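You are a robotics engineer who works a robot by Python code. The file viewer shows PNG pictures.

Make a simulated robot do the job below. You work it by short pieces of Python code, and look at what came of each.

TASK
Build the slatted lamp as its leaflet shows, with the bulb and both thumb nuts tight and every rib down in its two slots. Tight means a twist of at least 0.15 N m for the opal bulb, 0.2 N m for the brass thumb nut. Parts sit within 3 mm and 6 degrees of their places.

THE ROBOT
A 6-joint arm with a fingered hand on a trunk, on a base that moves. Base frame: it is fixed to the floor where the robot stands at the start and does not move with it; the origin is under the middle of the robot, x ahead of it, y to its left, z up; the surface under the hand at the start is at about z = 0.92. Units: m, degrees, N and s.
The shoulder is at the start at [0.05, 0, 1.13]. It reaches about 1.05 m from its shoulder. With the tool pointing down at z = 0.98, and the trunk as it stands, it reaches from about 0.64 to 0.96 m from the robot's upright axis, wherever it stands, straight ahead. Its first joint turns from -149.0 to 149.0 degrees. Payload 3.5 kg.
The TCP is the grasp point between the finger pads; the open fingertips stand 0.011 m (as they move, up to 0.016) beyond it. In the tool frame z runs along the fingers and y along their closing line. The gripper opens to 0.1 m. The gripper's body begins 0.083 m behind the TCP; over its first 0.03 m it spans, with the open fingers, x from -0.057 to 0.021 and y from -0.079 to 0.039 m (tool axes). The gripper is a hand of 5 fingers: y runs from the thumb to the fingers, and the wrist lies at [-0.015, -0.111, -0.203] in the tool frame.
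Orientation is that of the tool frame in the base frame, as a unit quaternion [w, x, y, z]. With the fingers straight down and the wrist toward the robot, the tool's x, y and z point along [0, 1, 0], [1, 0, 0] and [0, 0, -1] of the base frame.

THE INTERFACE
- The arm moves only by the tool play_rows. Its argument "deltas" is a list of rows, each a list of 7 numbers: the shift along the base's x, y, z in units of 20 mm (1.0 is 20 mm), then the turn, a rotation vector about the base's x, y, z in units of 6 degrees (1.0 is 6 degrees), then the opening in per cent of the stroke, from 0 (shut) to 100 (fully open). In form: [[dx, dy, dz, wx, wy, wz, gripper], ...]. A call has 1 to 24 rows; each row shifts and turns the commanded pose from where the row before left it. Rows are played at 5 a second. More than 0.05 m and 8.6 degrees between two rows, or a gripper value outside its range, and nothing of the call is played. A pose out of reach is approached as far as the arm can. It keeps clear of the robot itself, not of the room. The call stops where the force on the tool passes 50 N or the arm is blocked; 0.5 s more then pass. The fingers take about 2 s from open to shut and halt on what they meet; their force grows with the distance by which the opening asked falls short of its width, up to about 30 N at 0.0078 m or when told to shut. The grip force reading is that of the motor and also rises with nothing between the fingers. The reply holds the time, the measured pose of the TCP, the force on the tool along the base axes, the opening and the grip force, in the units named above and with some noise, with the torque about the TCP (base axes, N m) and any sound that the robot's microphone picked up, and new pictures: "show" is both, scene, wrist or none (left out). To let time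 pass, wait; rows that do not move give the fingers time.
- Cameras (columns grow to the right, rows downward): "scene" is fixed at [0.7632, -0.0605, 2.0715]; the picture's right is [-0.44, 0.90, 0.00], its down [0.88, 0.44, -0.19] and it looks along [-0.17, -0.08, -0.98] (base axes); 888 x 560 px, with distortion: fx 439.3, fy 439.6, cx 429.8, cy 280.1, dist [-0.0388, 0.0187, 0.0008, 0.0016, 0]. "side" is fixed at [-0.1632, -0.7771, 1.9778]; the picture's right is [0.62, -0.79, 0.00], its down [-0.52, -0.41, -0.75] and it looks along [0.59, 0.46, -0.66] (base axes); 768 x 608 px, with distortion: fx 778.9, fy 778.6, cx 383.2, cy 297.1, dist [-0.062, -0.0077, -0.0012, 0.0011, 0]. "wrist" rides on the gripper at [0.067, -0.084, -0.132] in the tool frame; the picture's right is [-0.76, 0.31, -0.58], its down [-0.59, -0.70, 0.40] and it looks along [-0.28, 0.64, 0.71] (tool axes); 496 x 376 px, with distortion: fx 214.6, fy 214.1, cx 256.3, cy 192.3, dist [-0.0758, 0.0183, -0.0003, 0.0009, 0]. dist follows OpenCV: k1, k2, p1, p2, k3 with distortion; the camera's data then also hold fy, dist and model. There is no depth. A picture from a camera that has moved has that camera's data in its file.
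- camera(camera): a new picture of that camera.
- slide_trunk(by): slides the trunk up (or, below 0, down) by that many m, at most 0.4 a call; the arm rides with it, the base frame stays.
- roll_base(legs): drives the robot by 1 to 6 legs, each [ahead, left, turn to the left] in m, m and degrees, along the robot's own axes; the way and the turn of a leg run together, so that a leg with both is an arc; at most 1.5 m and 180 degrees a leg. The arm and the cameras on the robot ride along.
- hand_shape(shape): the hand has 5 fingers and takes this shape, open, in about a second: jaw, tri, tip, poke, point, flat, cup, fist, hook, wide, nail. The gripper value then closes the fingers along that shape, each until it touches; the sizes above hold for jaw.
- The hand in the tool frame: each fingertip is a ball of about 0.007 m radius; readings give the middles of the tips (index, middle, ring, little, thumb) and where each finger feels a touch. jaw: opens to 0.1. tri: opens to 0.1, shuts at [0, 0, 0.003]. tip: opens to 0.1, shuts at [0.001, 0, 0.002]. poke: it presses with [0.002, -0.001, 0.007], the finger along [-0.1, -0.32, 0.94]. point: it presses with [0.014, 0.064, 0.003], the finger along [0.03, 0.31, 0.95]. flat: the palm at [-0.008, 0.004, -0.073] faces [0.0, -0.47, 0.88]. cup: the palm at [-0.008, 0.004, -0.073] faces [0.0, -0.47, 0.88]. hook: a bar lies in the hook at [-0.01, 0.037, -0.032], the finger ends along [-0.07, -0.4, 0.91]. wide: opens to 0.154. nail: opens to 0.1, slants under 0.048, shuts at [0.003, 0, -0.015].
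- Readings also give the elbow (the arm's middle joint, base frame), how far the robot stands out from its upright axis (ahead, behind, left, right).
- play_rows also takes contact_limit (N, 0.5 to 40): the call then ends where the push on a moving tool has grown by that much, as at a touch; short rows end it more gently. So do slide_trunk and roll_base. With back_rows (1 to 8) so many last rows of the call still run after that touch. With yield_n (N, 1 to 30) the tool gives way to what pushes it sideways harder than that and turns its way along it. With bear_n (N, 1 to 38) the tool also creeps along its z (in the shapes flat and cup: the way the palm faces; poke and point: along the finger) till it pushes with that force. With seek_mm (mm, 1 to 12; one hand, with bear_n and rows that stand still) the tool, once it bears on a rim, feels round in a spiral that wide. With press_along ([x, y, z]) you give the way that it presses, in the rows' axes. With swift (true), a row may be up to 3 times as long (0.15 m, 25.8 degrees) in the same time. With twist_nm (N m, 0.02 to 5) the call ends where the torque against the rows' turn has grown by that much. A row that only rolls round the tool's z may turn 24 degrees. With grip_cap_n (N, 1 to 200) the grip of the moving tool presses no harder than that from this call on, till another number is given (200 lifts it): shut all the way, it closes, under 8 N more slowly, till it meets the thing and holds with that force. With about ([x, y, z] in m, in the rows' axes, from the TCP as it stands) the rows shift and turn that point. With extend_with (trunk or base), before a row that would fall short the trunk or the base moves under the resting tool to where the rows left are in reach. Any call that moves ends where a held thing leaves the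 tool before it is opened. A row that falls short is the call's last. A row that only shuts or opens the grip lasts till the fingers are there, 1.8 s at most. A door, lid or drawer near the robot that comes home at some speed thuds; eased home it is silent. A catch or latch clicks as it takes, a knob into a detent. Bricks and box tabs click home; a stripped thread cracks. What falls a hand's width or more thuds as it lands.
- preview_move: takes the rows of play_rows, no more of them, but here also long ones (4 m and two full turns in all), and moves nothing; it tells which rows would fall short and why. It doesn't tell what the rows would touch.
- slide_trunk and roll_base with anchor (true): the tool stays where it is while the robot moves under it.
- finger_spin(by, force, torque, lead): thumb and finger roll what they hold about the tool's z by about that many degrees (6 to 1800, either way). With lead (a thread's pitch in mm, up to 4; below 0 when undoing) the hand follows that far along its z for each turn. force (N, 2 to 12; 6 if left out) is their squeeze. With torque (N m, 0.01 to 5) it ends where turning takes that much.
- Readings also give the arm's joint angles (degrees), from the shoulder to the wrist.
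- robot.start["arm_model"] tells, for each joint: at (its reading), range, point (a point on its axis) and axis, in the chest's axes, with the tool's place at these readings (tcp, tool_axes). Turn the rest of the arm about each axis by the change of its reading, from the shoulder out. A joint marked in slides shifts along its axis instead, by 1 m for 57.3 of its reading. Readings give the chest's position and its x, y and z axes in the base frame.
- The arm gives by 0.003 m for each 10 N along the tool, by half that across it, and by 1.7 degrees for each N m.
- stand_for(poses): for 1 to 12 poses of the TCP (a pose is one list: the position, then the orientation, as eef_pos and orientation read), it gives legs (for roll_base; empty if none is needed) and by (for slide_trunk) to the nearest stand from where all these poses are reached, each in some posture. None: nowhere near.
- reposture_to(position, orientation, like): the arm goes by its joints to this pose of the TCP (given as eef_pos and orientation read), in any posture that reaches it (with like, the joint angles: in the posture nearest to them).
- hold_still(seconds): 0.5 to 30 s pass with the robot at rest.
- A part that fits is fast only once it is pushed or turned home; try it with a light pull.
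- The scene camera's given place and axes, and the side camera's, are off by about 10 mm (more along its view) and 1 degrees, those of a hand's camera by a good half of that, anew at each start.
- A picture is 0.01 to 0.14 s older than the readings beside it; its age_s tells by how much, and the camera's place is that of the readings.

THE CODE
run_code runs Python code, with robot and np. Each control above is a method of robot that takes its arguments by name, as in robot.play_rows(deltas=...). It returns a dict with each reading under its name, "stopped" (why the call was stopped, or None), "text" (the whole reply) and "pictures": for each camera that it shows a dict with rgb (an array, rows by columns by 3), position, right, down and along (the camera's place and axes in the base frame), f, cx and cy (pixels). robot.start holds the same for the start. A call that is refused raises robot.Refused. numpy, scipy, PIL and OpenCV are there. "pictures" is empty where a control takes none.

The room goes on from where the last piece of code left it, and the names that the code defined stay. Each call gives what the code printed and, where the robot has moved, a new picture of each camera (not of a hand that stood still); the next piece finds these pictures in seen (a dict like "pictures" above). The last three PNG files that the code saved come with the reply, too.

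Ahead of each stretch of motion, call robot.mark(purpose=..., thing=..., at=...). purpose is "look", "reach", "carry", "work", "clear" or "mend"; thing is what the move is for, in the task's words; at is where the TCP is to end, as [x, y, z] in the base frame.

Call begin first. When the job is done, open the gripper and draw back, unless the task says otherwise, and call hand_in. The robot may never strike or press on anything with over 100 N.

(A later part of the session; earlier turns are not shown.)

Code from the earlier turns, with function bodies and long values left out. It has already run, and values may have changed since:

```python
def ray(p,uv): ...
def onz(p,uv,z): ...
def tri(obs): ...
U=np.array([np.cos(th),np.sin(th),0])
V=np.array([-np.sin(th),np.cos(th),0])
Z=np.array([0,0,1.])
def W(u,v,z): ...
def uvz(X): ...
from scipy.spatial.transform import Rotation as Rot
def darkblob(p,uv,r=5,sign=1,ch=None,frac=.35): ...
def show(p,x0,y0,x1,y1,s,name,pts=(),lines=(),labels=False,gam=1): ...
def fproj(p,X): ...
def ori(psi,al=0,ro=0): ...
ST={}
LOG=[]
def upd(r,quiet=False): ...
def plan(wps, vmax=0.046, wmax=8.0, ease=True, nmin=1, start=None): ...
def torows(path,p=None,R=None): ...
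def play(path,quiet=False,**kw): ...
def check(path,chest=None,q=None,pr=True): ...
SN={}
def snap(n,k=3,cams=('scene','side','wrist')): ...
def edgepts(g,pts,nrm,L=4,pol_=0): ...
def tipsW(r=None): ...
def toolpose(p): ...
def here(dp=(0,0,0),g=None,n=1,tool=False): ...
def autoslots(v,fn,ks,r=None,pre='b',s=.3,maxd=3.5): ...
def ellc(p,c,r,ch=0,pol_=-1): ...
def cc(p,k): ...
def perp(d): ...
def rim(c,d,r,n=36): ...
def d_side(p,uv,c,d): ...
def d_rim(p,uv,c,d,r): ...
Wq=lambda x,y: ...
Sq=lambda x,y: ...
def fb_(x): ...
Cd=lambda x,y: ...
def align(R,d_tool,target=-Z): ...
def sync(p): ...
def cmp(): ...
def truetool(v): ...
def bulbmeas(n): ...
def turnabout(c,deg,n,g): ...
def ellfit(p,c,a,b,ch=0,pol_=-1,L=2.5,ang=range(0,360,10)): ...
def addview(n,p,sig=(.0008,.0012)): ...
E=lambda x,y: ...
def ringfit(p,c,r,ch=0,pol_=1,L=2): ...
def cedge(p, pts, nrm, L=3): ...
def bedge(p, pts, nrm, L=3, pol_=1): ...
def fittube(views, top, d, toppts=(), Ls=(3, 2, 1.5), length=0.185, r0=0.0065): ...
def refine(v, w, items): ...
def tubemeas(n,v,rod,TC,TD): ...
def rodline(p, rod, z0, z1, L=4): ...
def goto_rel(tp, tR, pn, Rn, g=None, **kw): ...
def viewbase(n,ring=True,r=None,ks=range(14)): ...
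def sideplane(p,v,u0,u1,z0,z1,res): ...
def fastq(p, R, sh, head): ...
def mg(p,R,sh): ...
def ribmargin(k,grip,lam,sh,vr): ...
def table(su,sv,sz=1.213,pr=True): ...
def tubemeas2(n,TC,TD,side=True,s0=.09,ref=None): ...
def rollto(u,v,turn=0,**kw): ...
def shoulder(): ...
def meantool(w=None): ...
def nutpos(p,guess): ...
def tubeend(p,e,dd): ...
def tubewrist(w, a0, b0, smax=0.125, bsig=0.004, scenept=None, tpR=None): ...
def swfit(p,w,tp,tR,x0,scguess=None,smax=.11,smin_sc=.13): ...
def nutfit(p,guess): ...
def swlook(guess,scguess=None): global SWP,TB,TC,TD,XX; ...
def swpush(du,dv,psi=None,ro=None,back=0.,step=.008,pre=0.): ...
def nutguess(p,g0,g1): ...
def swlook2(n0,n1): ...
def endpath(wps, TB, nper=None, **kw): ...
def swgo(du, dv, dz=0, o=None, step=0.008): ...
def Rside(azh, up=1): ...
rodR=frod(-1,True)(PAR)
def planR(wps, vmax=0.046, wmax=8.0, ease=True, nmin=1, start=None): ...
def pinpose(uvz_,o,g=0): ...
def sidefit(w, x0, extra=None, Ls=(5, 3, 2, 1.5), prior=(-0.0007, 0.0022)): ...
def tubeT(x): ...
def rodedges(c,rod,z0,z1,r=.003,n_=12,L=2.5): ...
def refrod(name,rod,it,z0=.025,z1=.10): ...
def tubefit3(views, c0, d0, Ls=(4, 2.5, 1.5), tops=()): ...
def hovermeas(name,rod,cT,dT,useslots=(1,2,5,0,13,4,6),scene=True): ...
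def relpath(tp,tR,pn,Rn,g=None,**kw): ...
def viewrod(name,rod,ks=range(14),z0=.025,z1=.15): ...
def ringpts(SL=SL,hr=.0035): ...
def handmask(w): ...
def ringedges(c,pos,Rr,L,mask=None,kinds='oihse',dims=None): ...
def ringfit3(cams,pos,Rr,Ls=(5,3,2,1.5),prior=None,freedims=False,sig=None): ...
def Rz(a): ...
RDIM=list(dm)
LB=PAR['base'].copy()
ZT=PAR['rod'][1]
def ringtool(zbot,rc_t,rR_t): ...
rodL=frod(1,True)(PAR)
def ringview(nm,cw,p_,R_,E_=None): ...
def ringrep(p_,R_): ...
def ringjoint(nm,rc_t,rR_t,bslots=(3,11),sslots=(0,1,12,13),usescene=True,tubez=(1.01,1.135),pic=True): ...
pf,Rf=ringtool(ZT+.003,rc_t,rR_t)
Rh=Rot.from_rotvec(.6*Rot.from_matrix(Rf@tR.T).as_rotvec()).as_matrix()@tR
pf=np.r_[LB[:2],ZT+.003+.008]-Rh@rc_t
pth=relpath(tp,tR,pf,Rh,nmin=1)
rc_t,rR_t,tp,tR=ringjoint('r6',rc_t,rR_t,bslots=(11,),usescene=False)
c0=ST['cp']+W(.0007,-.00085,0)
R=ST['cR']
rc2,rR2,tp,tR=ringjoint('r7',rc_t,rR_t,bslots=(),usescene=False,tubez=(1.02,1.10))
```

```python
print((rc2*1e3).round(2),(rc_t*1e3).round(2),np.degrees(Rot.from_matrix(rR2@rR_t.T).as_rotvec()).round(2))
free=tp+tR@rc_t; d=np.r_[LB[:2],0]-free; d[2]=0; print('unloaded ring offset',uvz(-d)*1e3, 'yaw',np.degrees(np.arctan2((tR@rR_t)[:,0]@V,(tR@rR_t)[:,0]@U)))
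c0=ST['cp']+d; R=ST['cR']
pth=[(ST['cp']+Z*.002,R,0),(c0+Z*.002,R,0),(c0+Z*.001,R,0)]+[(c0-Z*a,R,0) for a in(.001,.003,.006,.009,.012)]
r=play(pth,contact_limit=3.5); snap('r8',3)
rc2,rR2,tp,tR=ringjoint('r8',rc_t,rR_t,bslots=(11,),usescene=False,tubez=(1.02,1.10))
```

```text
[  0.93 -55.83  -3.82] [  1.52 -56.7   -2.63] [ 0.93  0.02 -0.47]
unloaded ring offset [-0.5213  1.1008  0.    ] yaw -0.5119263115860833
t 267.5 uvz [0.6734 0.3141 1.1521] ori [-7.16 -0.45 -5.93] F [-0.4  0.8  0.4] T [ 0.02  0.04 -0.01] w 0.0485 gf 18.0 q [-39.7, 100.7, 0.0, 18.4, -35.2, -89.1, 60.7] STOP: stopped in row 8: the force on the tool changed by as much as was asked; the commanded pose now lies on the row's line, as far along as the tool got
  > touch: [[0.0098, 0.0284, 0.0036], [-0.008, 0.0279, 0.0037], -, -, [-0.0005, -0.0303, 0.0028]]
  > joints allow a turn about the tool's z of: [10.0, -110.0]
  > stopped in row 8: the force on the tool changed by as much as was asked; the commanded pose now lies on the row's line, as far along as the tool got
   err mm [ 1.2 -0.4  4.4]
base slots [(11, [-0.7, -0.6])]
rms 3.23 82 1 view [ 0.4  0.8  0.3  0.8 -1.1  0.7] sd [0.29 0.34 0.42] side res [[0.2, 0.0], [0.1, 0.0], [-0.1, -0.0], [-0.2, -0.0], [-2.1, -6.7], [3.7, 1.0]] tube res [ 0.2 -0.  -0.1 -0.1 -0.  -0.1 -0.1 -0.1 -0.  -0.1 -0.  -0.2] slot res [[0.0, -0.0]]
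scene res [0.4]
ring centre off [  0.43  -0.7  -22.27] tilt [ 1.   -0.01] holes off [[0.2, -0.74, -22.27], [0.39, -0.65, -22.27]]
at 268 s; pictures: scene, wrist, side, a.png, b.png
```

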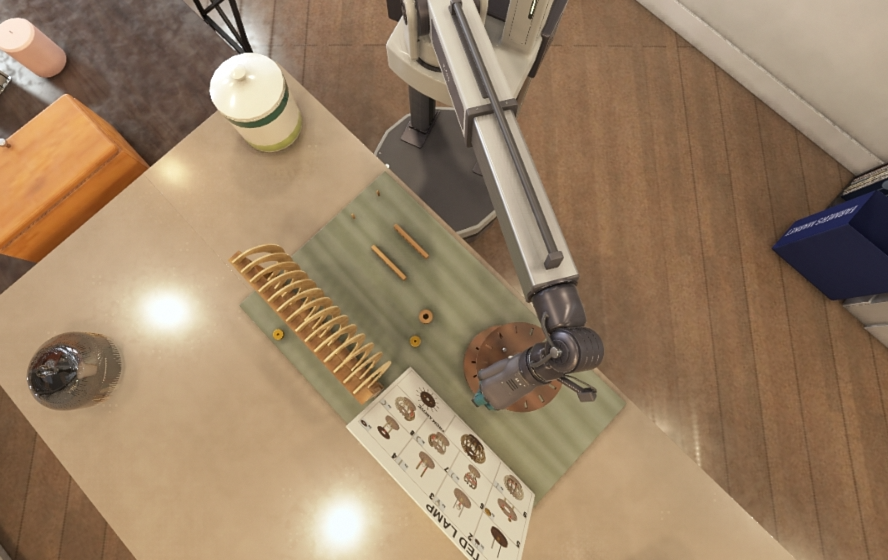

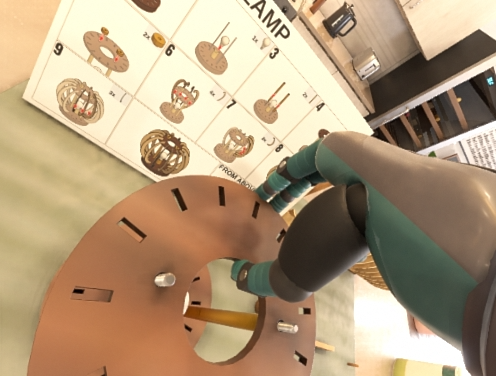

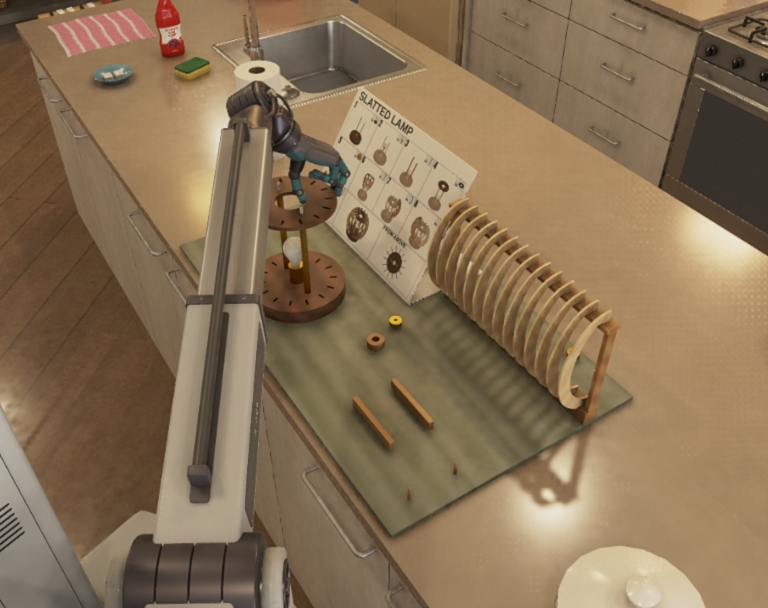

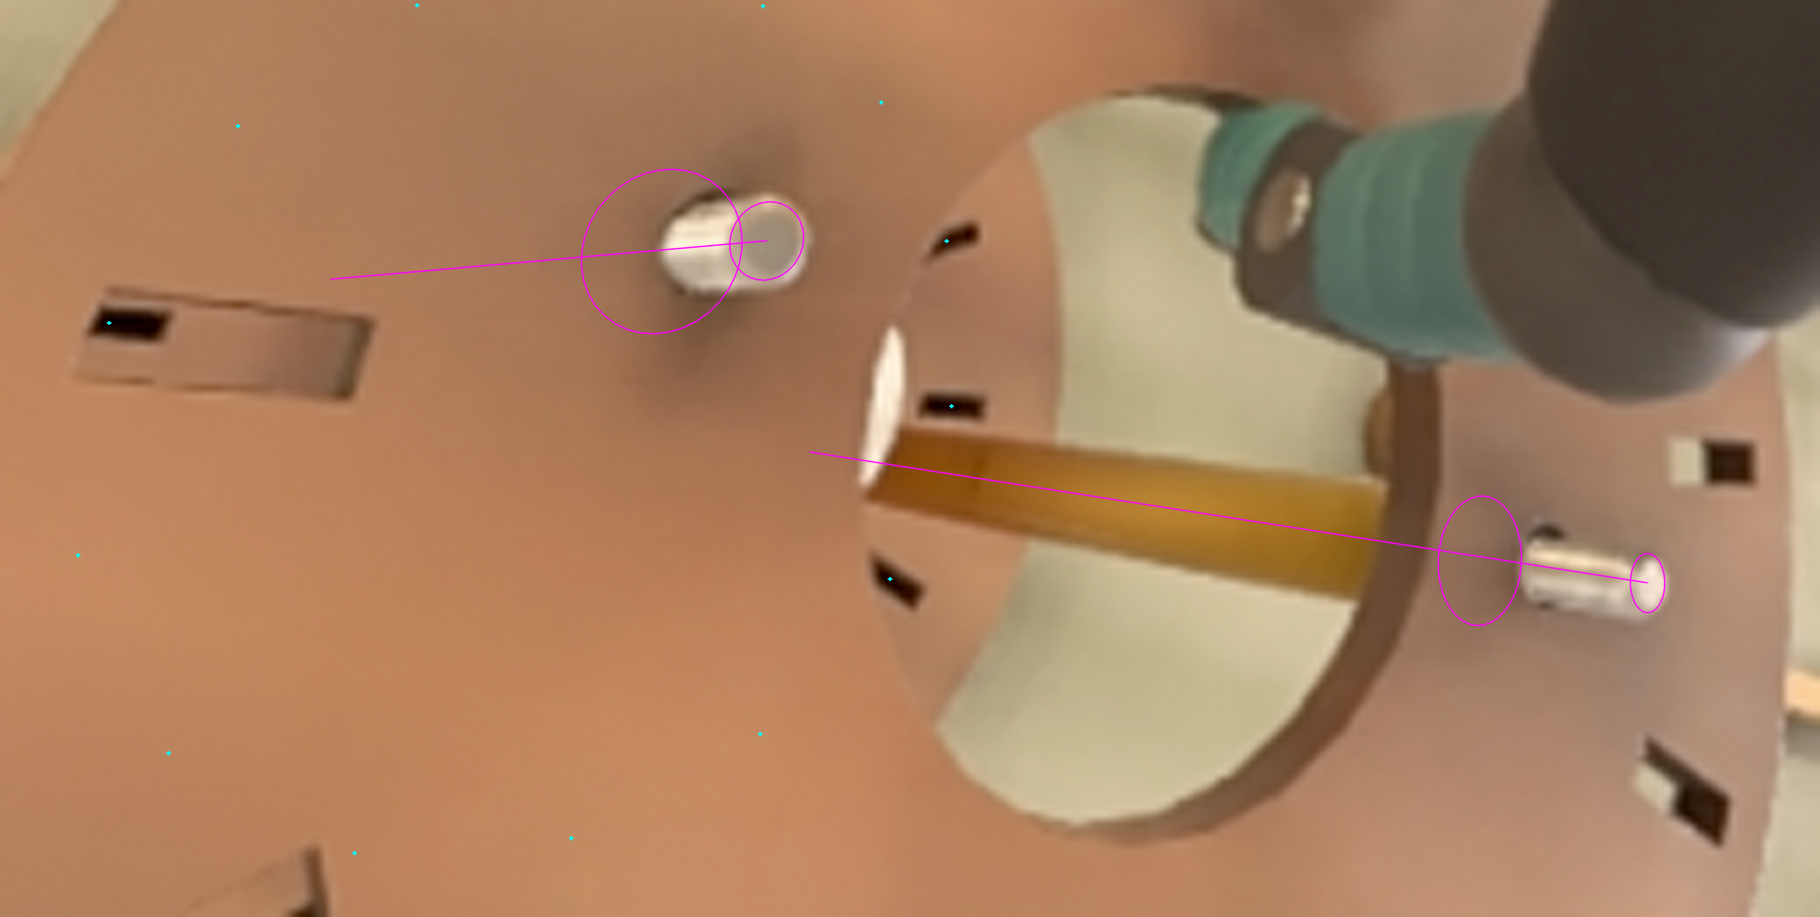

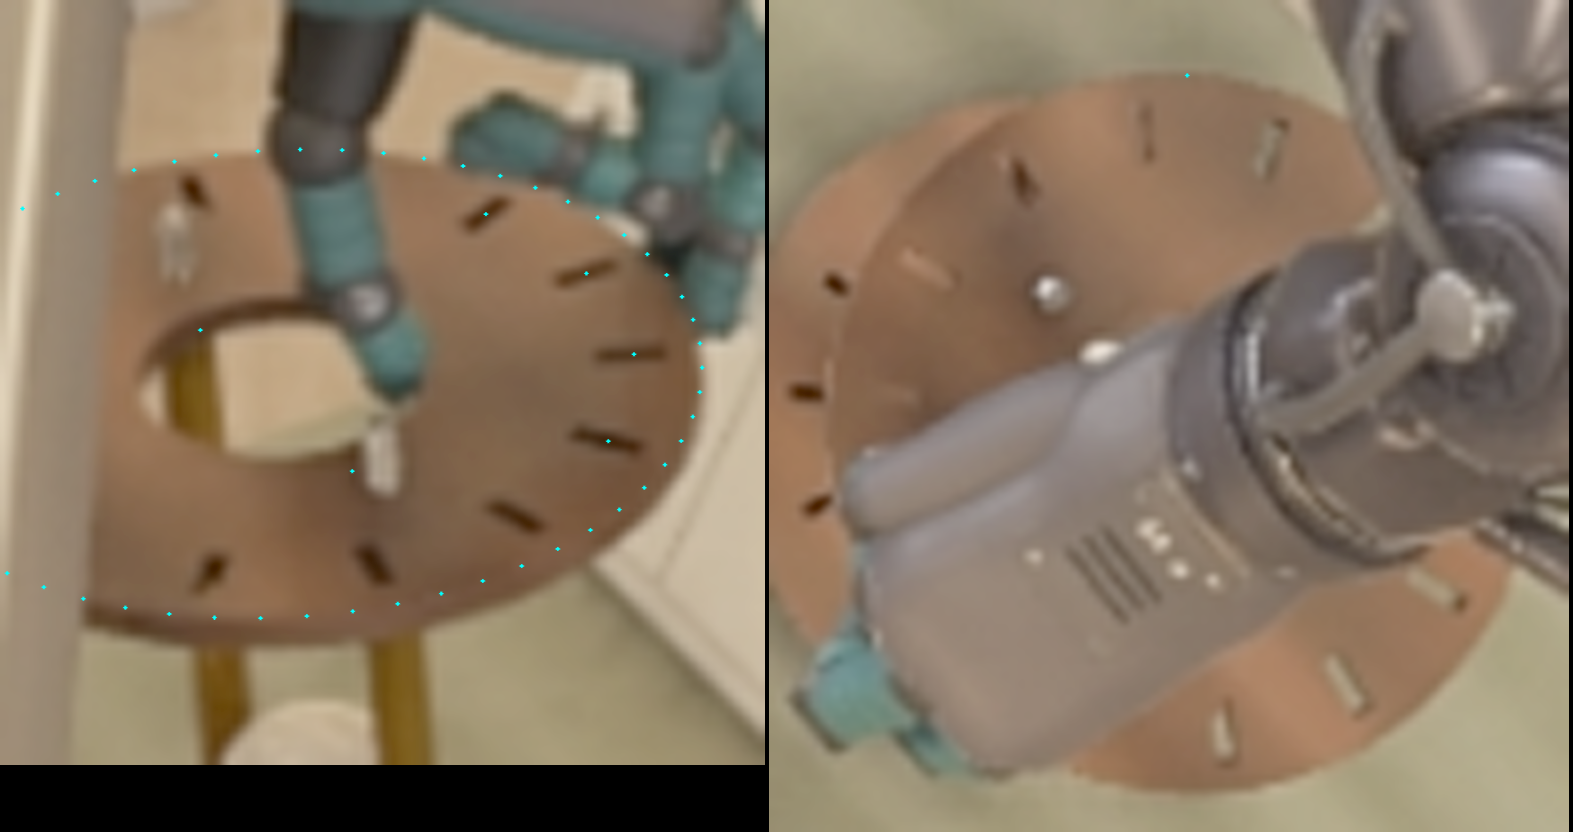

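```python
for l in LOG:
    if l['time']<86 and 'roll' in l['text'].split('chest axes')[-1]: print(l['time'],l['text'].split('chest axes')[-1].split('\n',1)[-1][:300])
N1=W(.7235,.1277,.946); c0=ST['cp'].copy(); R=ST['cR']
robot.mark(purpose='clear',thing='ring',at=(c0+Z*.045).tolist())
play([(c0+Z*.0005,R,72),(c0+Z*.015,R,72),(c0+W(.002,-.008,.04),R,72),(c0+W(.004,-.02,.048),R,72)],quiet=True)
upd(robot.hand_shape(shape='tip'),True); ST['g']=100
wps=[(W(.695,.21,1.2),ori(3,0,-2),62),(W(.712,.135,1.12),ori(10),42),(W(.7235,.1277,.975),ori(10),42)]
pth=planR(wps); print(check(pth,pr=False)[0],[uvz(p).round(3).tolist()+[round(g_)] for p,_,g_ in pth]); tx=robot.preview_move(deltas=torows(pth))['text']; print(tx[:40])
robot.mark(purpose='reach',thing='brass thumb nut',at=W(.7235,.1277,.9445).tolist())
r=play(pth+[pth[-1]]); FT=np.array(r['fingertips']); print((FT*1e3).round(1).tolist()); s=snap('n1',3)
```

```text
35.2 fingers rolled: 178.0
strokes: 7
78.1 fingers rolled: 574.0
strokes: 20
stopped: it turns too hard, or the strokes slip, at about 0.22 N m
12.696353040010955 [[0.683, 0.268, 1.2, 87], [0.692, 0.226, 1.2, 68], [0.7, 0.185, 1.191, 54], [0.707, 0.154, 1.161, 46], [0.712, 0.135, 1.122, 42], [0.714, 0.13, 1.079, 42], [0.718, 0.127, 1.036, 42], [0.722, 0.127, 0.992, 42], [0.724, 0.128, 0.975, 42]]
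every row is in reach
fingertips at the 
t 273.2 uvz [0.7227 0.1276 0.9736] ori [10.08  0.07  0.09] F [-0.4 -0.4 -1.2] T [0.   0.02 0.  ] w 0.0391 gf 0.0 q [-24.3, 87.2, 0.0, 8.7, -23.0, -57.0, 40.6]  
  > joints allow a turn about the tool's z of: [100.0, -150.0]
   err mm [-0.8 -0.1 -1.4]
[[-0.2, 27.9, 3.6], [-8.6, -12.3, -32.6], [-23.1, -15.8, -40.8], [-33.7, -16.1, -49.6], [-0.5, -28.5, 3.1]]
at 273 s; pictures: scene, wrist, side
```

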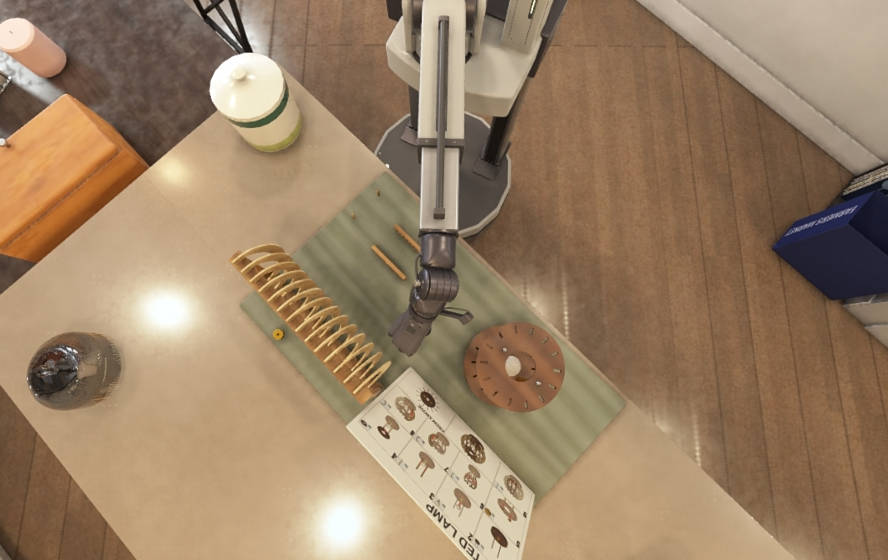

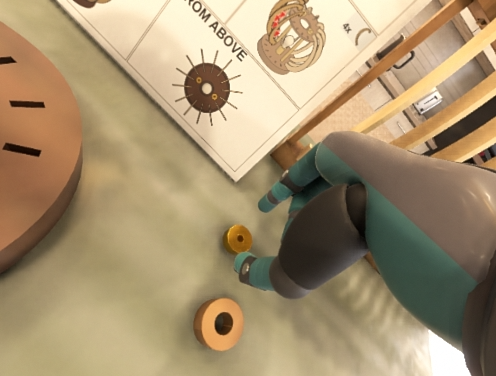

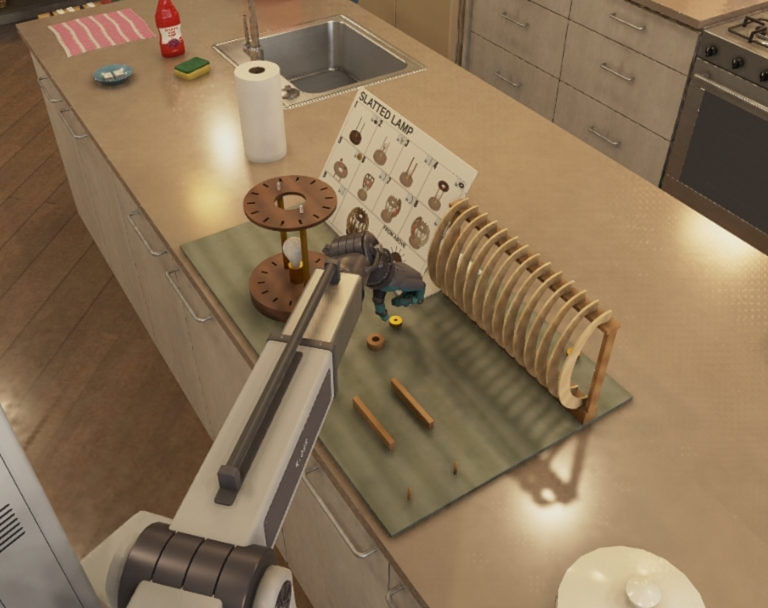

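```python
def nutcentre(c,guess,r=.013,ang=None,L=3):
    # top face of the nut (blue channel edge on the far side + bore)
    n=np.array(guess,float); vv=n-c['position']; a0=np.arctan2(vv[1],vv[0])
    q=darkblob(c,fproj(c,n)[0],5,ch=0); return onz(c,q,n[2]),q
s=SN['n1']; cw=cc(s['wrist'],'wrist'); nh,q=nutcentre(cw,N1); print(uvz(nh),uvz(toolpose(s['wrist'])[0]),uvz(ST['cp']))
cs=cc(s['side'],'side'); ns,qs=nutcentre(cs,N1); print(uvz(ns)); X,e_=tri([(cw,q),(cs,qs)]); print(uvz(X),e_)
show(cw,q[0]-30,q[1]-30,q[0]+30,q[1]+30,14,'a.png',[q],[fproj(cw,rim(nh,Z,.013)),fproj(cw,rim(nh-Z*.011,Z,.013))]);
```

```text
[0.7236 0.1276 0.946 ] [0.7237 0.1272 0.9731] [0.7235 0.1277 0.975 ]
[0.7238 0.128  0.946 ]
[0.7235 0.1277 0.9464] [array([ 0.04, -0.04]), array([-0.02,  0.02])]
at 273 s; pictures: a.png
```

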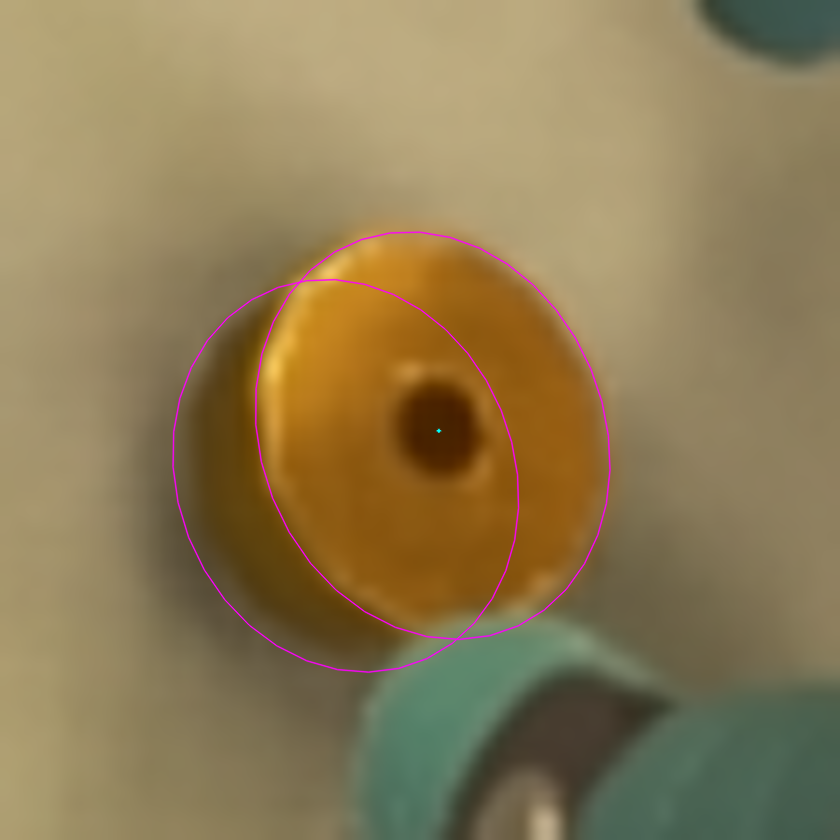

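```python
import inspect
s=snap('cur',2)
show(s['scene'],0,0,888,560,1.5,'a.png'); show(s['side'],0,0,768,608,1.5,'b.png'); show(s['wrist'],0,0,496,376,2.5,'c.png');
print(s['wrist'].keys()); print(rodL,rodR,LB,ZT,RDIM)
```

```text
dict_keys(['position', 'right', 'down', 'along', 'f', 'cx', 'cy', 'fy', 'dist', 'model', 'age_s', 'rgb'])
[0.7009 0.1494 1.1692] [0.6702 0.0627 1.1692] [0.6856 0.1061 0.9615] 1.1691788344980933 [np.float64(0.06535953939738255), np.float64(0.080588813903596), np.float64(0.0025284176614213203), np.float64(0.00370947857126677)]
at 273 s; pictures: a.png, b.png, c.png
```

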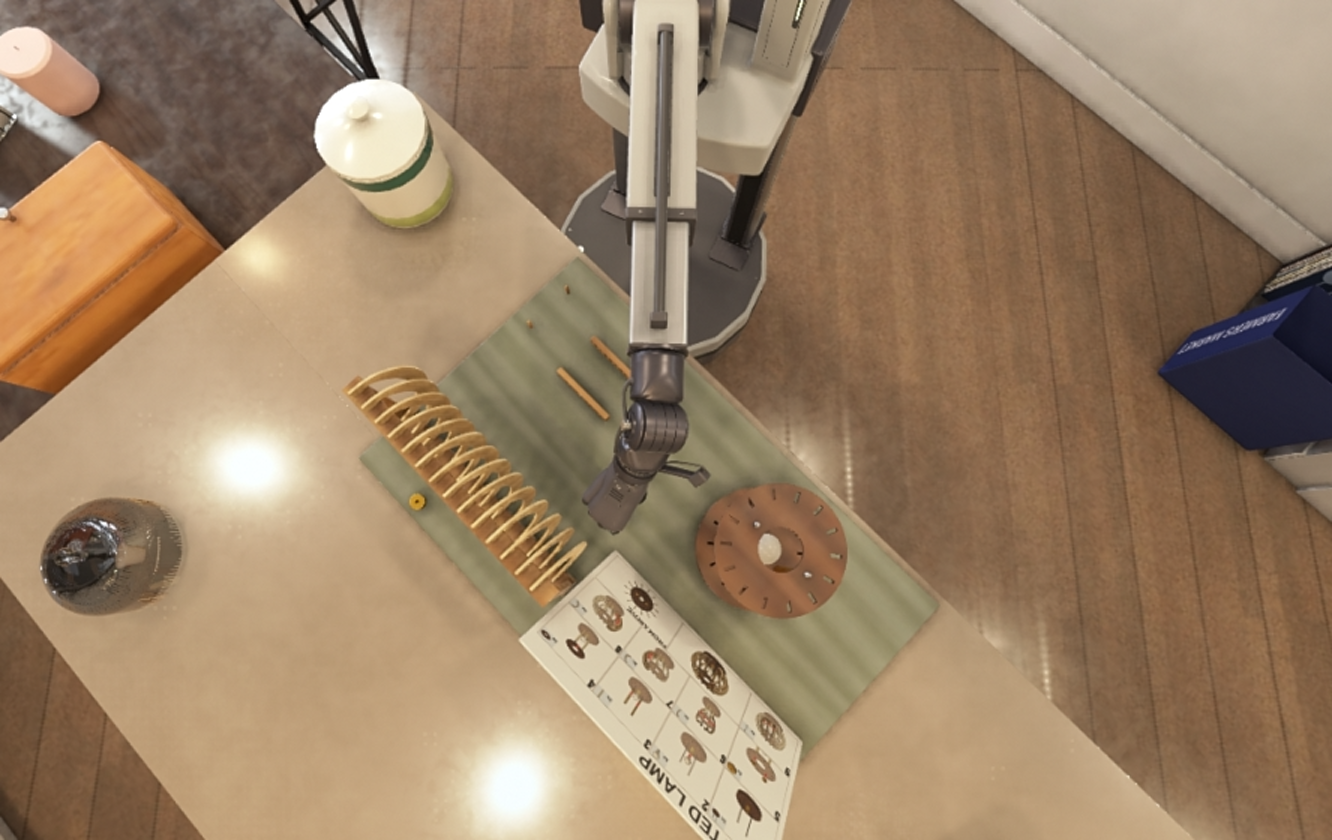

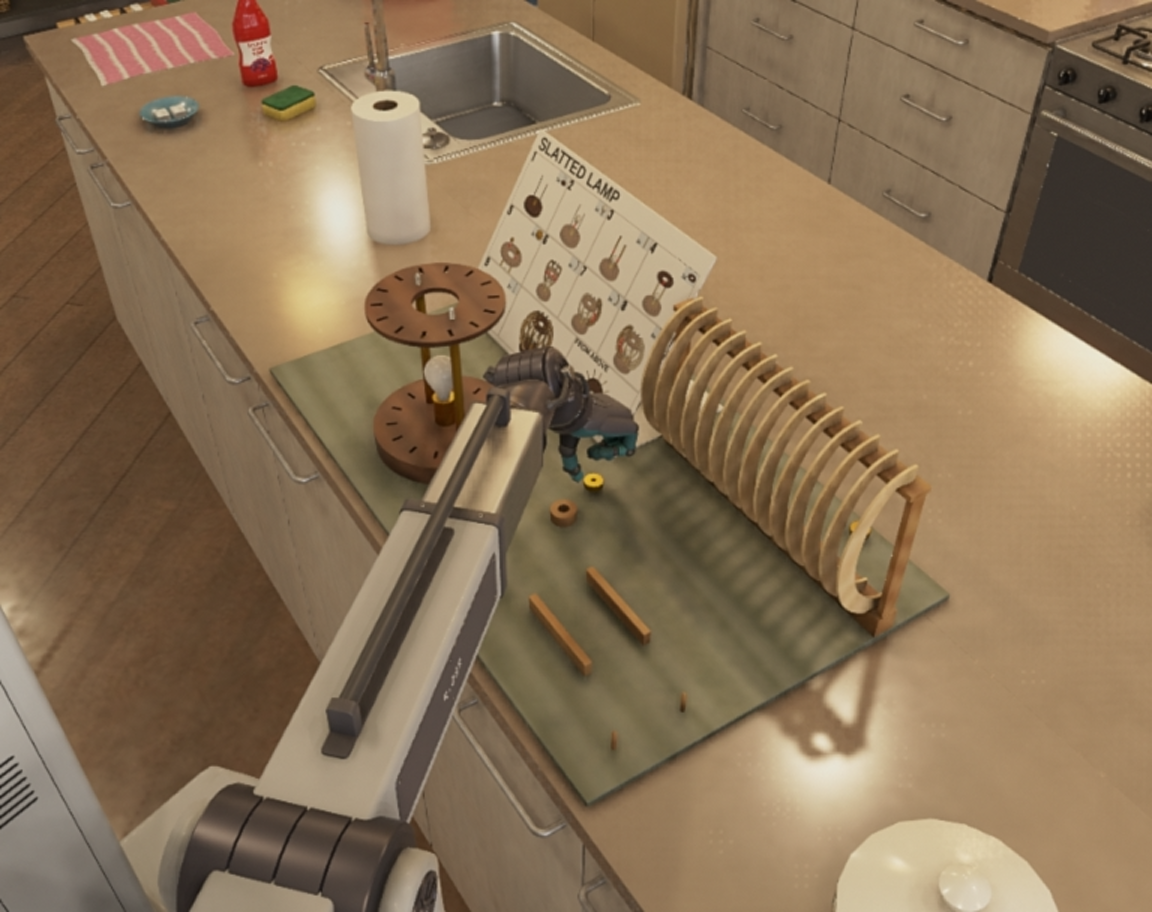

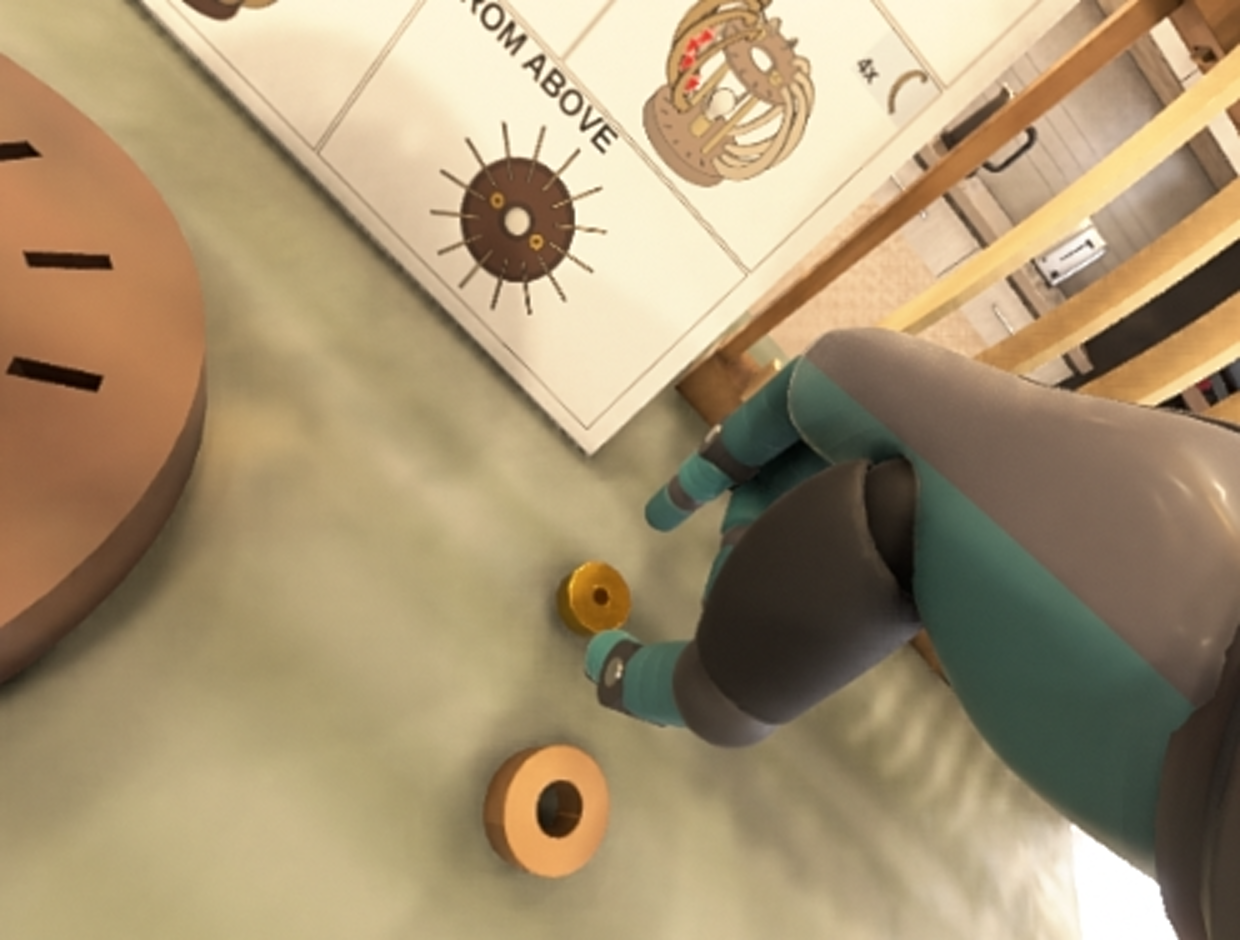

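```python
r=ST['r']; print(r['text'])
for u,v,z,ps in [(.7235,.1277,.944,10),(.70,.14,1.05,15),(.66,.20,1.2,35),(.6141,.3695,1.2,50),(.6141,.3695,1.165,50),(.6141,.3695,1.165,30),(.6141,.3695,1.165,70),(.6141,.3695,1.165,90),(.6133,.2775,1.165,50)]:
    check([(W(u,v,z),ori(ps,0,0),0)])
print([ (l['time'],l['text']) for l in LOG if 'roll' in l['text'] or 'stroke' in l['text']][:4])
```

```text
time: 273.2
eef_pos: [0.7249, -0.1147, 0.9736]
orientation: [0.0, 0.76, 0.65, 0.001]
contact_force: [-0.5, -0.3, -1.2]
ft_torque: [0.01, 0.02, 0.0]
width: 0.0391
grip_force: 0.0
shape: tip
fingertips: [[-0.0002, 0.0279, 0.0036], [-0.0086, -0.0123, -0.0326], [-0.0231, -0.0158, -0.0408], [-0.0337, -0.0161, -0.0496], [-0.0005, -0.0285, 0.0031]]
joint angles: [-24.3, 87.2, 0.0, 8.7, -23.0, -57.0, 40.6]
elbow: [0.5235, -0.1542, 1.1839]
joints allow a turn about the tool's z of: [100.0, -150.0]
trunk travel left (down, up): [-0.703, 0.007]
robot x, y, heading: [-0.0082, -0.3758, -0.0]
stands out: [0.779, 0.341, 0.36, 0.317]
chest position: [-0.0126, -0.3722, 1.2078]
chest axes: [[1.0, -0.0003, 0.0006], [0.0003, 1.0, -0.0012], [-0.0006, 0.0012, 1.0]]
[0.724 0.128 0.944] [10.  0.  0.] wrist [0.617 0.094 1.147] [-24.3  84.6   8.8 -23.8 -54.7  42. ] m 44 
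[0.7  0.14 1.05] [15.  0.  0.] wrist [0.597 0.097 1.253] [-25.8  94.2   8.  -19.7 -62.4  34. ] m 40 
[0.66 0.2  1.2 ] [35.  0.  0.] wrist [0.578 0.124 1.403] [-28.8 107.4  10.   -8.  -71.2  12.9] m 31 
[0.614 0.37  1.2  ] [50.  0.  0.] wrist [0.554 0.275 1.403] [-38.1 105.1  15.8  -4.6 -68.2   7.4] m 16 
[0.614 0.37  1.165] [50.  0.  0.] wrist [0.554 0.275 1.368] [-38.1 102.5  15.3  -4.7 -65.6   7.7] m 18 
[0.614 0.37  1.165] [30.  0.  0.] wrist [0.525 0.301 1.368] [-41.1 102.3  15.7 -18.7 -70.2  31.4] m 16 
[0.614 0.37  1.165] [70.  0.  0.] wrist [0.59  0.26  1.368] [-35.2 102.3  15.8  10.4 -66.6 -16.9] m 16 
[0.614 0.37  1.165] [90.  0.  0.] wrist [0.629 0.258 1.368] [-32.7 102.   17.   23.  -72.7 -39.4] m 10 
[0.613 0.278 1.165] [50.  0.  0.] wrist [0.553 0.183 1.368] [-33.8 103.8  11.1  -1.8 -66.8   3. ] m 34 
[(35.2, 'time: 35.2\neef_pos: [0.6868, 0.1046, 1.0537]\norientation: [0.192, 0.89, 0.404, 0.092]\ncontact_force: [-0.2, 0.7, -1.1]\nft_torque: [0.01, -0.04, 0.04]\nwidth: 0.045\ngrip_force: 0.1\nshape: tip\nfingertips: [[0.0047, 0.0251, 0.004], [-0.0087, -0.0124, -0.0371], [-0.0232, -0.0179, -0.0441], [-0.033, -0.0152, -0.0542], [-0.0055, -0.033, 0.0027]]\njoint angles: [-23.6, 88.3, 0.0, 3.0, -59.6, -66.8, 79.2]\nelbow: [0.4467, 0.1706, 1.1946]\ntrunk travel left (down, up): [-0.703, 0.007]\nrobot x, y, heading: [0.0001, 0.0017, -0.5]\nstands out: [0.72, 0.31, 0.31, 0.31]\nchest position: [-0.0015, 0.0013, 1.2078]\nchest axes: [[1.0, 0.0, 0.0007], [0.0, 1.0, -0.0011], [-0.0007, 0.0011, 1.0]]\nfingers rolled: 178.0\nstrokes: 7'), (78.1, 'time: 78.1\neef_pos: [0.6863, 0.1032, 1.0496]\norientation: [0.193, 0.889, 0.404, 0.091]\ncontact_force: [-0.6, -0.8, 1.0]\nmean force: [0.08, -0.55, -0.11]\nft_torque: [0.02, -0.01, 0.0]\nwidth: 0.0449\ngrip_force: 0.0\nshape: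 tip\nfingertips: [[-0.0002, 0.0263, 0.0041], [-0.0085, -0.0131, -0.0368], [-0.0237, -0.0181, -0.0439], [-0.0317, -0.0166, -0.054], [-0.0014, -0.035, 0.0032]]\ntouch: [-, -, -, -, [-0.0005, -0.0282, 0.0042]]\njoint angles: [-23.4, 87.9, 0.0, 3.0, -59.7, -66.5, 79.4]\nelbow: [0.447, 0.1719, 1.1927]\ntrunk travel left (down, up): [-0.703, 0.007]\nrobot x, y, heading: [0.0001, 0.0018, -0.5]\nstands out: [0.718, 0.31, 0.31, 0.31]\nchest position: [-0.0016, 0.0014, 1.2078]\nchest axes: [[1.0, 0.0001, 0.0008], [-0.0001, 1.0, -0.0011], [-0.0008, 0.0011, 1.0]]\nfingers rolled: 574.0\nstrokes: 20\nstopped: it turns too hard, or the strokes slip, at about 0.22 N m')]
at 273 s; pictures: none, as the robot has not moved
```

```python
robot.mark(purpose='reach',thing='brass thumb nut',at=W(.7235,.1277,.946).tolist())
p=plan([((.7240,.1279,.9462),(10,0,0),40)],vmax=.014)
r=play(p+[(p[-1][0],p[-1][1],40)],grip_cap_n=10)
r=play(here(g=0,n=3),grip_cap_n=10)
print(r['text'])
s=snap('n1g',3); show(s['wrist'],170,170,330,310,6,'a.png'); show(s['side'],350,270,450,350,9,'b.png');
```

```text
t 274.5 uvz [0.7232 0.1279 0.9466] ori [10.08  0.07  0.09] F [ 0.3 -0.1 -0.1] T [-0.02 -0.01 -0.01] w 0.0378 gf 0.1 q [-24.3, 84.6, 0.0, 8.8, -23.7, -54.7, 41.9]  
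  > joints allow a turn about the tool's z of: [110.0, -150.0]
   err mm [-0.8  0.   0.4]
t 276.4 uvz [0.7232 0.1279 0.9465] ori [10.08  0.07  0.09] F [-0.8  0.7 -0.2] T [0.02 0.01 0.01] w 0.0247 gf 9.8 q [-24.3, 84.6, 0.0, 8.8, -23.7, -54.7, 41.9]  
  > mean force: [0.06, 0.08, 0.05]
  > touch: [[0.0012, 0.0114, 0.003], -, -, -, [-0.0001, -0.0132, 0.0013]]
  > joints allow a turn about the tool's z of: [110.0, -150.0]
   err mm [-0.8  0.   0.3]
time: 276.4
eef_pos: [0.7254, -0.1145, 0.9465]
orientation: [0.0, 0.76, 0.65, 0.001]
contact_force: [-0.5, 0.9, -0.2]
mean force: [0.06, 0.08, 0.05]
ft_torque: [0.02, 0.0, 0.01]
width: 0.0247
grip_force: 9.8
shape: tip
fingertips: [[0.0009, 0.0146, 0.0032], [-0.0082, -0.0162, -0.0429], [-0.023, -0.0187, -0.0502], [-0.0325, -0.0183, -0.0604], [-0.0006, -0.0191, 0.0015]]
touch: [[0.0012, 0.0114, 0.003], -, -, -, [-0.0001, -0.0132, 0.0013]]
joint angles: [-24.3, 84.6, 0.0, 8.8, -23.7, -54.7, 41.9]
elbow: [0.5233, -0.1553, 1.1577]
joints allow a turn about the tool's z of: [110.0, -150.0]
trunk travel left (down, up): [-0.703, 0.007]
robot x, y, heading: [-0.0082, -0.3758, -0.0]
stands out: [0.779, 0.341, 0.36, 0.317]
chest position: [-0.0126, -0.3722, 1.2078]
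chest axes: [[1.0, -0.0003, 0.0005], [0.0003, 1.0, -0.0012], [-0.0005, 0.0012, 1.0]]
at 276 s; pictures: scene, wrist, side, a.png, b.png
```

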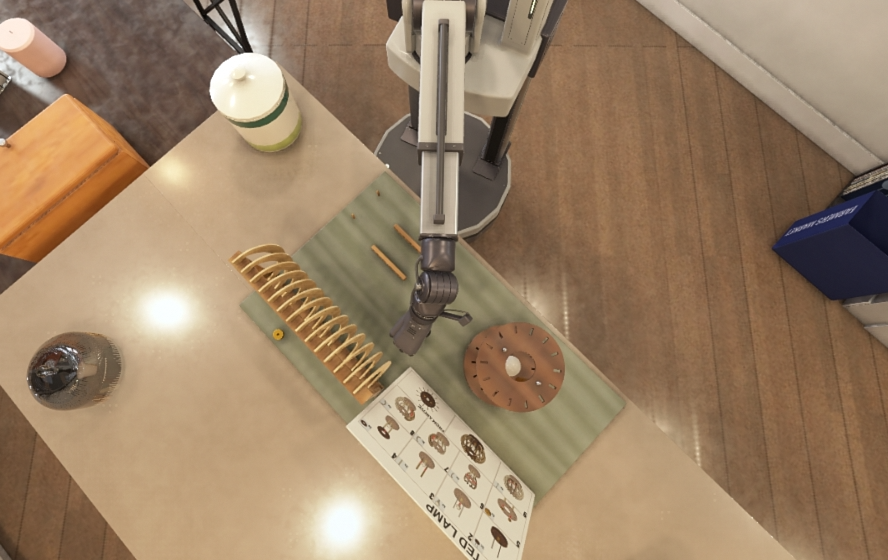

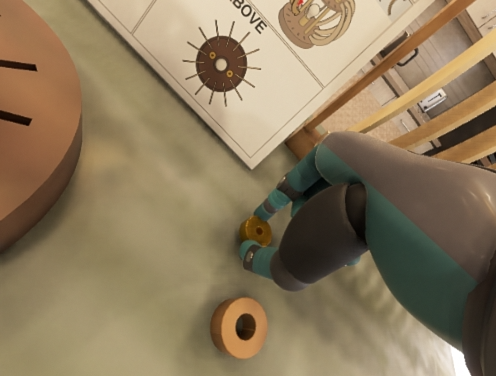

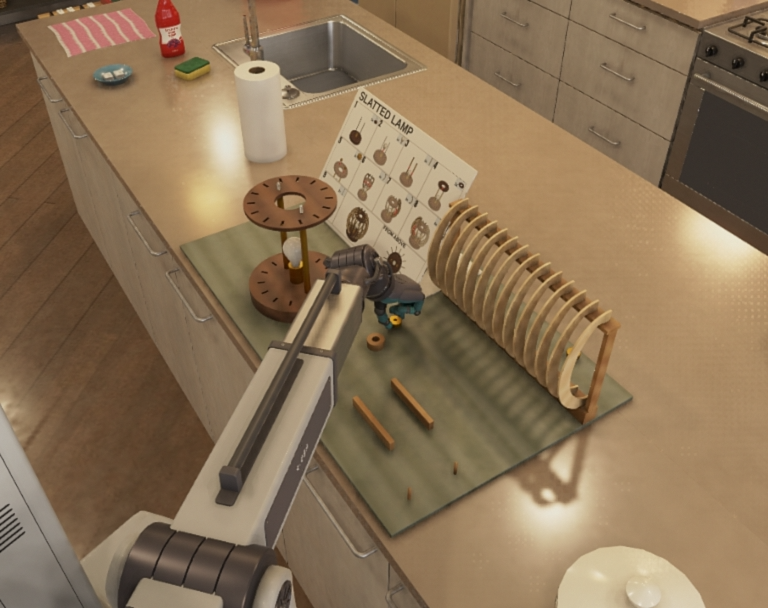

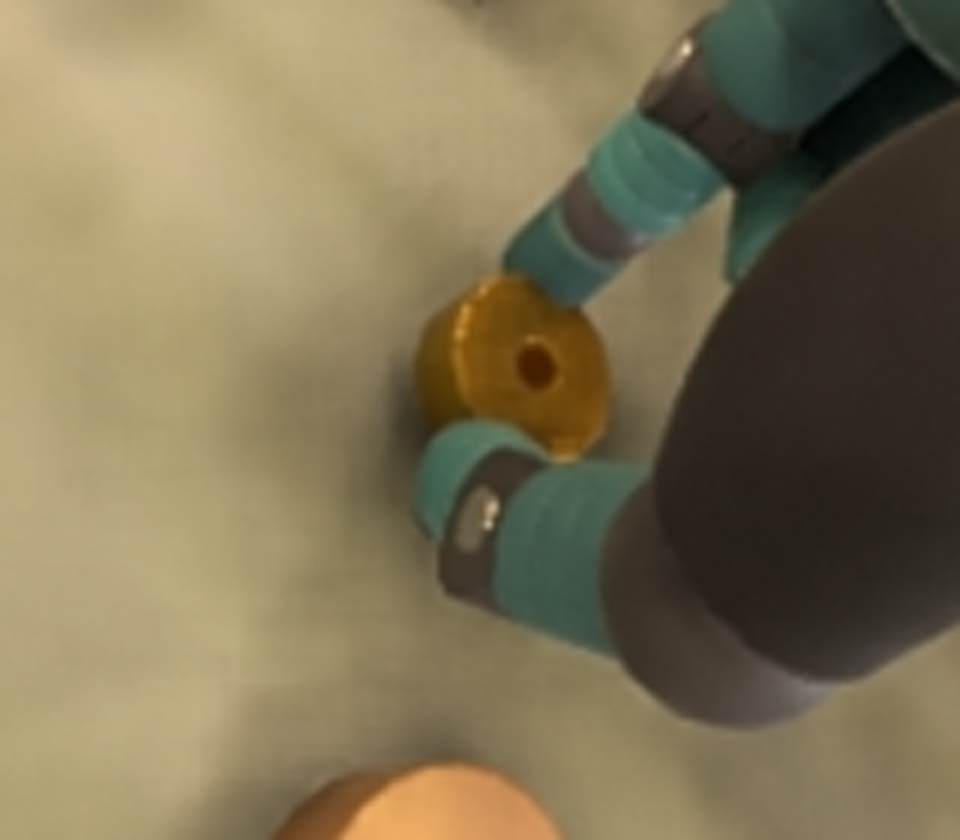

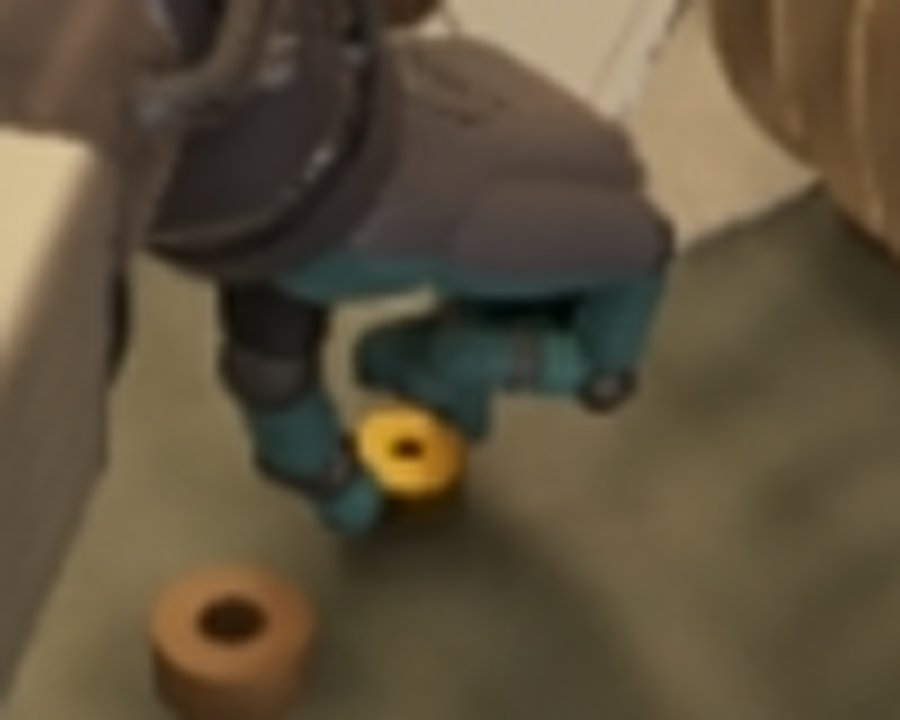

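```python
w=SN['n1g']['wrist']; c=cc(w,'wrist'); tp,tR=toolpose(c); print(uvz(tp))
q=darkblob(w,(259,231),4,ch=0); print(q)
for z in(-.002,-.001,0,.001,.002):
    v=ray(c,q); o=tR.T@(c['position']-tp); d=tR.T@v; X=o+d*(z-o[2])/d[2]; print(z,(X*1e3).round(2))
cs=cc(SN['n1g']['side'],'side'); qs=darkblob(SN['n1g']['side'],(395,319.5),2,ch=0); X,res=tri([(c,q),(cs,qs)]); print(uvz(X),res,(tR.T@(X-tp)*1e3).round(2))
```

```text
[0.7201 0.127  0.9446]
[258.8071 230.8832]
-0.002 [-0.15  3.01 -2.  ]
-0.001 [-0.66  3.68 -1.  ]
0 [-1.18  4.34  0.  ]
0.001 [-1.69  5.01  1.  ]
0.002 [-2.2   5.67  2.  ]
[0.7229 0.1275 0.9469] [array([ 0.05, -0.07]), array([-0.02,  0.03])] [ 0.02  2.84 -2.38]
at 276 s; pictures: none, as the robot has not moved
```

```python
rl=uvz(rodL); robot.mark(purpose='carry',thing='brass thumb nut',at=W(rl[0],rl[1],1.197).tolist())
p=plan([((.7225,.128,.975),(10,0,0),0),((.70,.135,1.08),(18,0,0),0),((.675,.17,1.19),(30,0,0),0),((.64,.27,1.215),(42,0,0),0),((rl[0],rl[1],1.197),(50,0,0),0)],vmax=.036,wmax=6)
p=[(ST['cp']+Z*.004,ST['cR'],0)]+p
print(len(p),check(p,pr=False)[0])
r=play(p+[p[-1]]*2); print(r['text'])
s=snap('n1h',4); show(s['wrist'],130,130,350,330,4.5,'a.png'); show(s['side'],230,140,350,240,8,'b.png');
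```

```text
16 16.29130705080014
t 280.2 uvz [0.6145 0.3696 1.1959] ori [50.08  0.36  0.07] F [ 0.7  0.7 -0.2] T [-0.02 -0.01  0.02] w 0.0234 gf 10.1 q [-38.1, 104.7, 0.0, 15.8, -4.5, -67.6, 7.4]  
  > mean force: [0.5, 0.44, -0.38]
  > touch: [[0.0013, 0.0107, 0.0033], -, -, -, [-0.0002, -0.0127, 0.0035]]
  > joints allow a turn about the tool's z of: [60.0, -60.0]
   err mm [ 0.4  0.2 -1.1]
time: 280.2
eef_pos: [0.7013, 0.1494, 1.1959]
orientation: [0.001, 0.492, 0.871, 0.003]
contact_force: [0.9, 0.4, -0.2]
mean force: [0.5, 0.44, -0.38]
ft_torque: [-0.02, 0.0, 0.02]
width: 0.0234
grip_force: 10.1
shape: tip
fingertips: [[0.0009, 0.0146, 0.0032], [-0.0075, -0.0156, -0.0488], [-0.0233, -0.0189, -0.0547], [-0.0323, -0.0169, -0.0637], [0.0004, -0.0187, 0.0032]]
touch: [[0.0013, 0.0107, 0.0033], -, -, -, [-0.0002, -0.0127, 0.0035]]
joint angles: [-38.1, 104.7, 0.0, 15.8, -4.5, -67.6, 7.4]
elbow: [0.5366, 0.0177, 1.3747]
joints allow a turn about the tool's z of: [60.0, -60.0]
trunk travel left (down, up): [-0.703, 0.007]
robot x, y, heading: [-0.0082, -0.3758, -0.0]
stands out: [0.765, 0.341, 0.563, 0.317]
chest position: [-0.0126, -0.3717, 1.2078]
chest axes: [[1.0, -0.0003, 0.0005], [0.0003, 1.0, -0.0017], [-0.0005, 0.0017, 1.0]]
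at 280 s; pictures: scene, wrist, side, a.png, b.png
```

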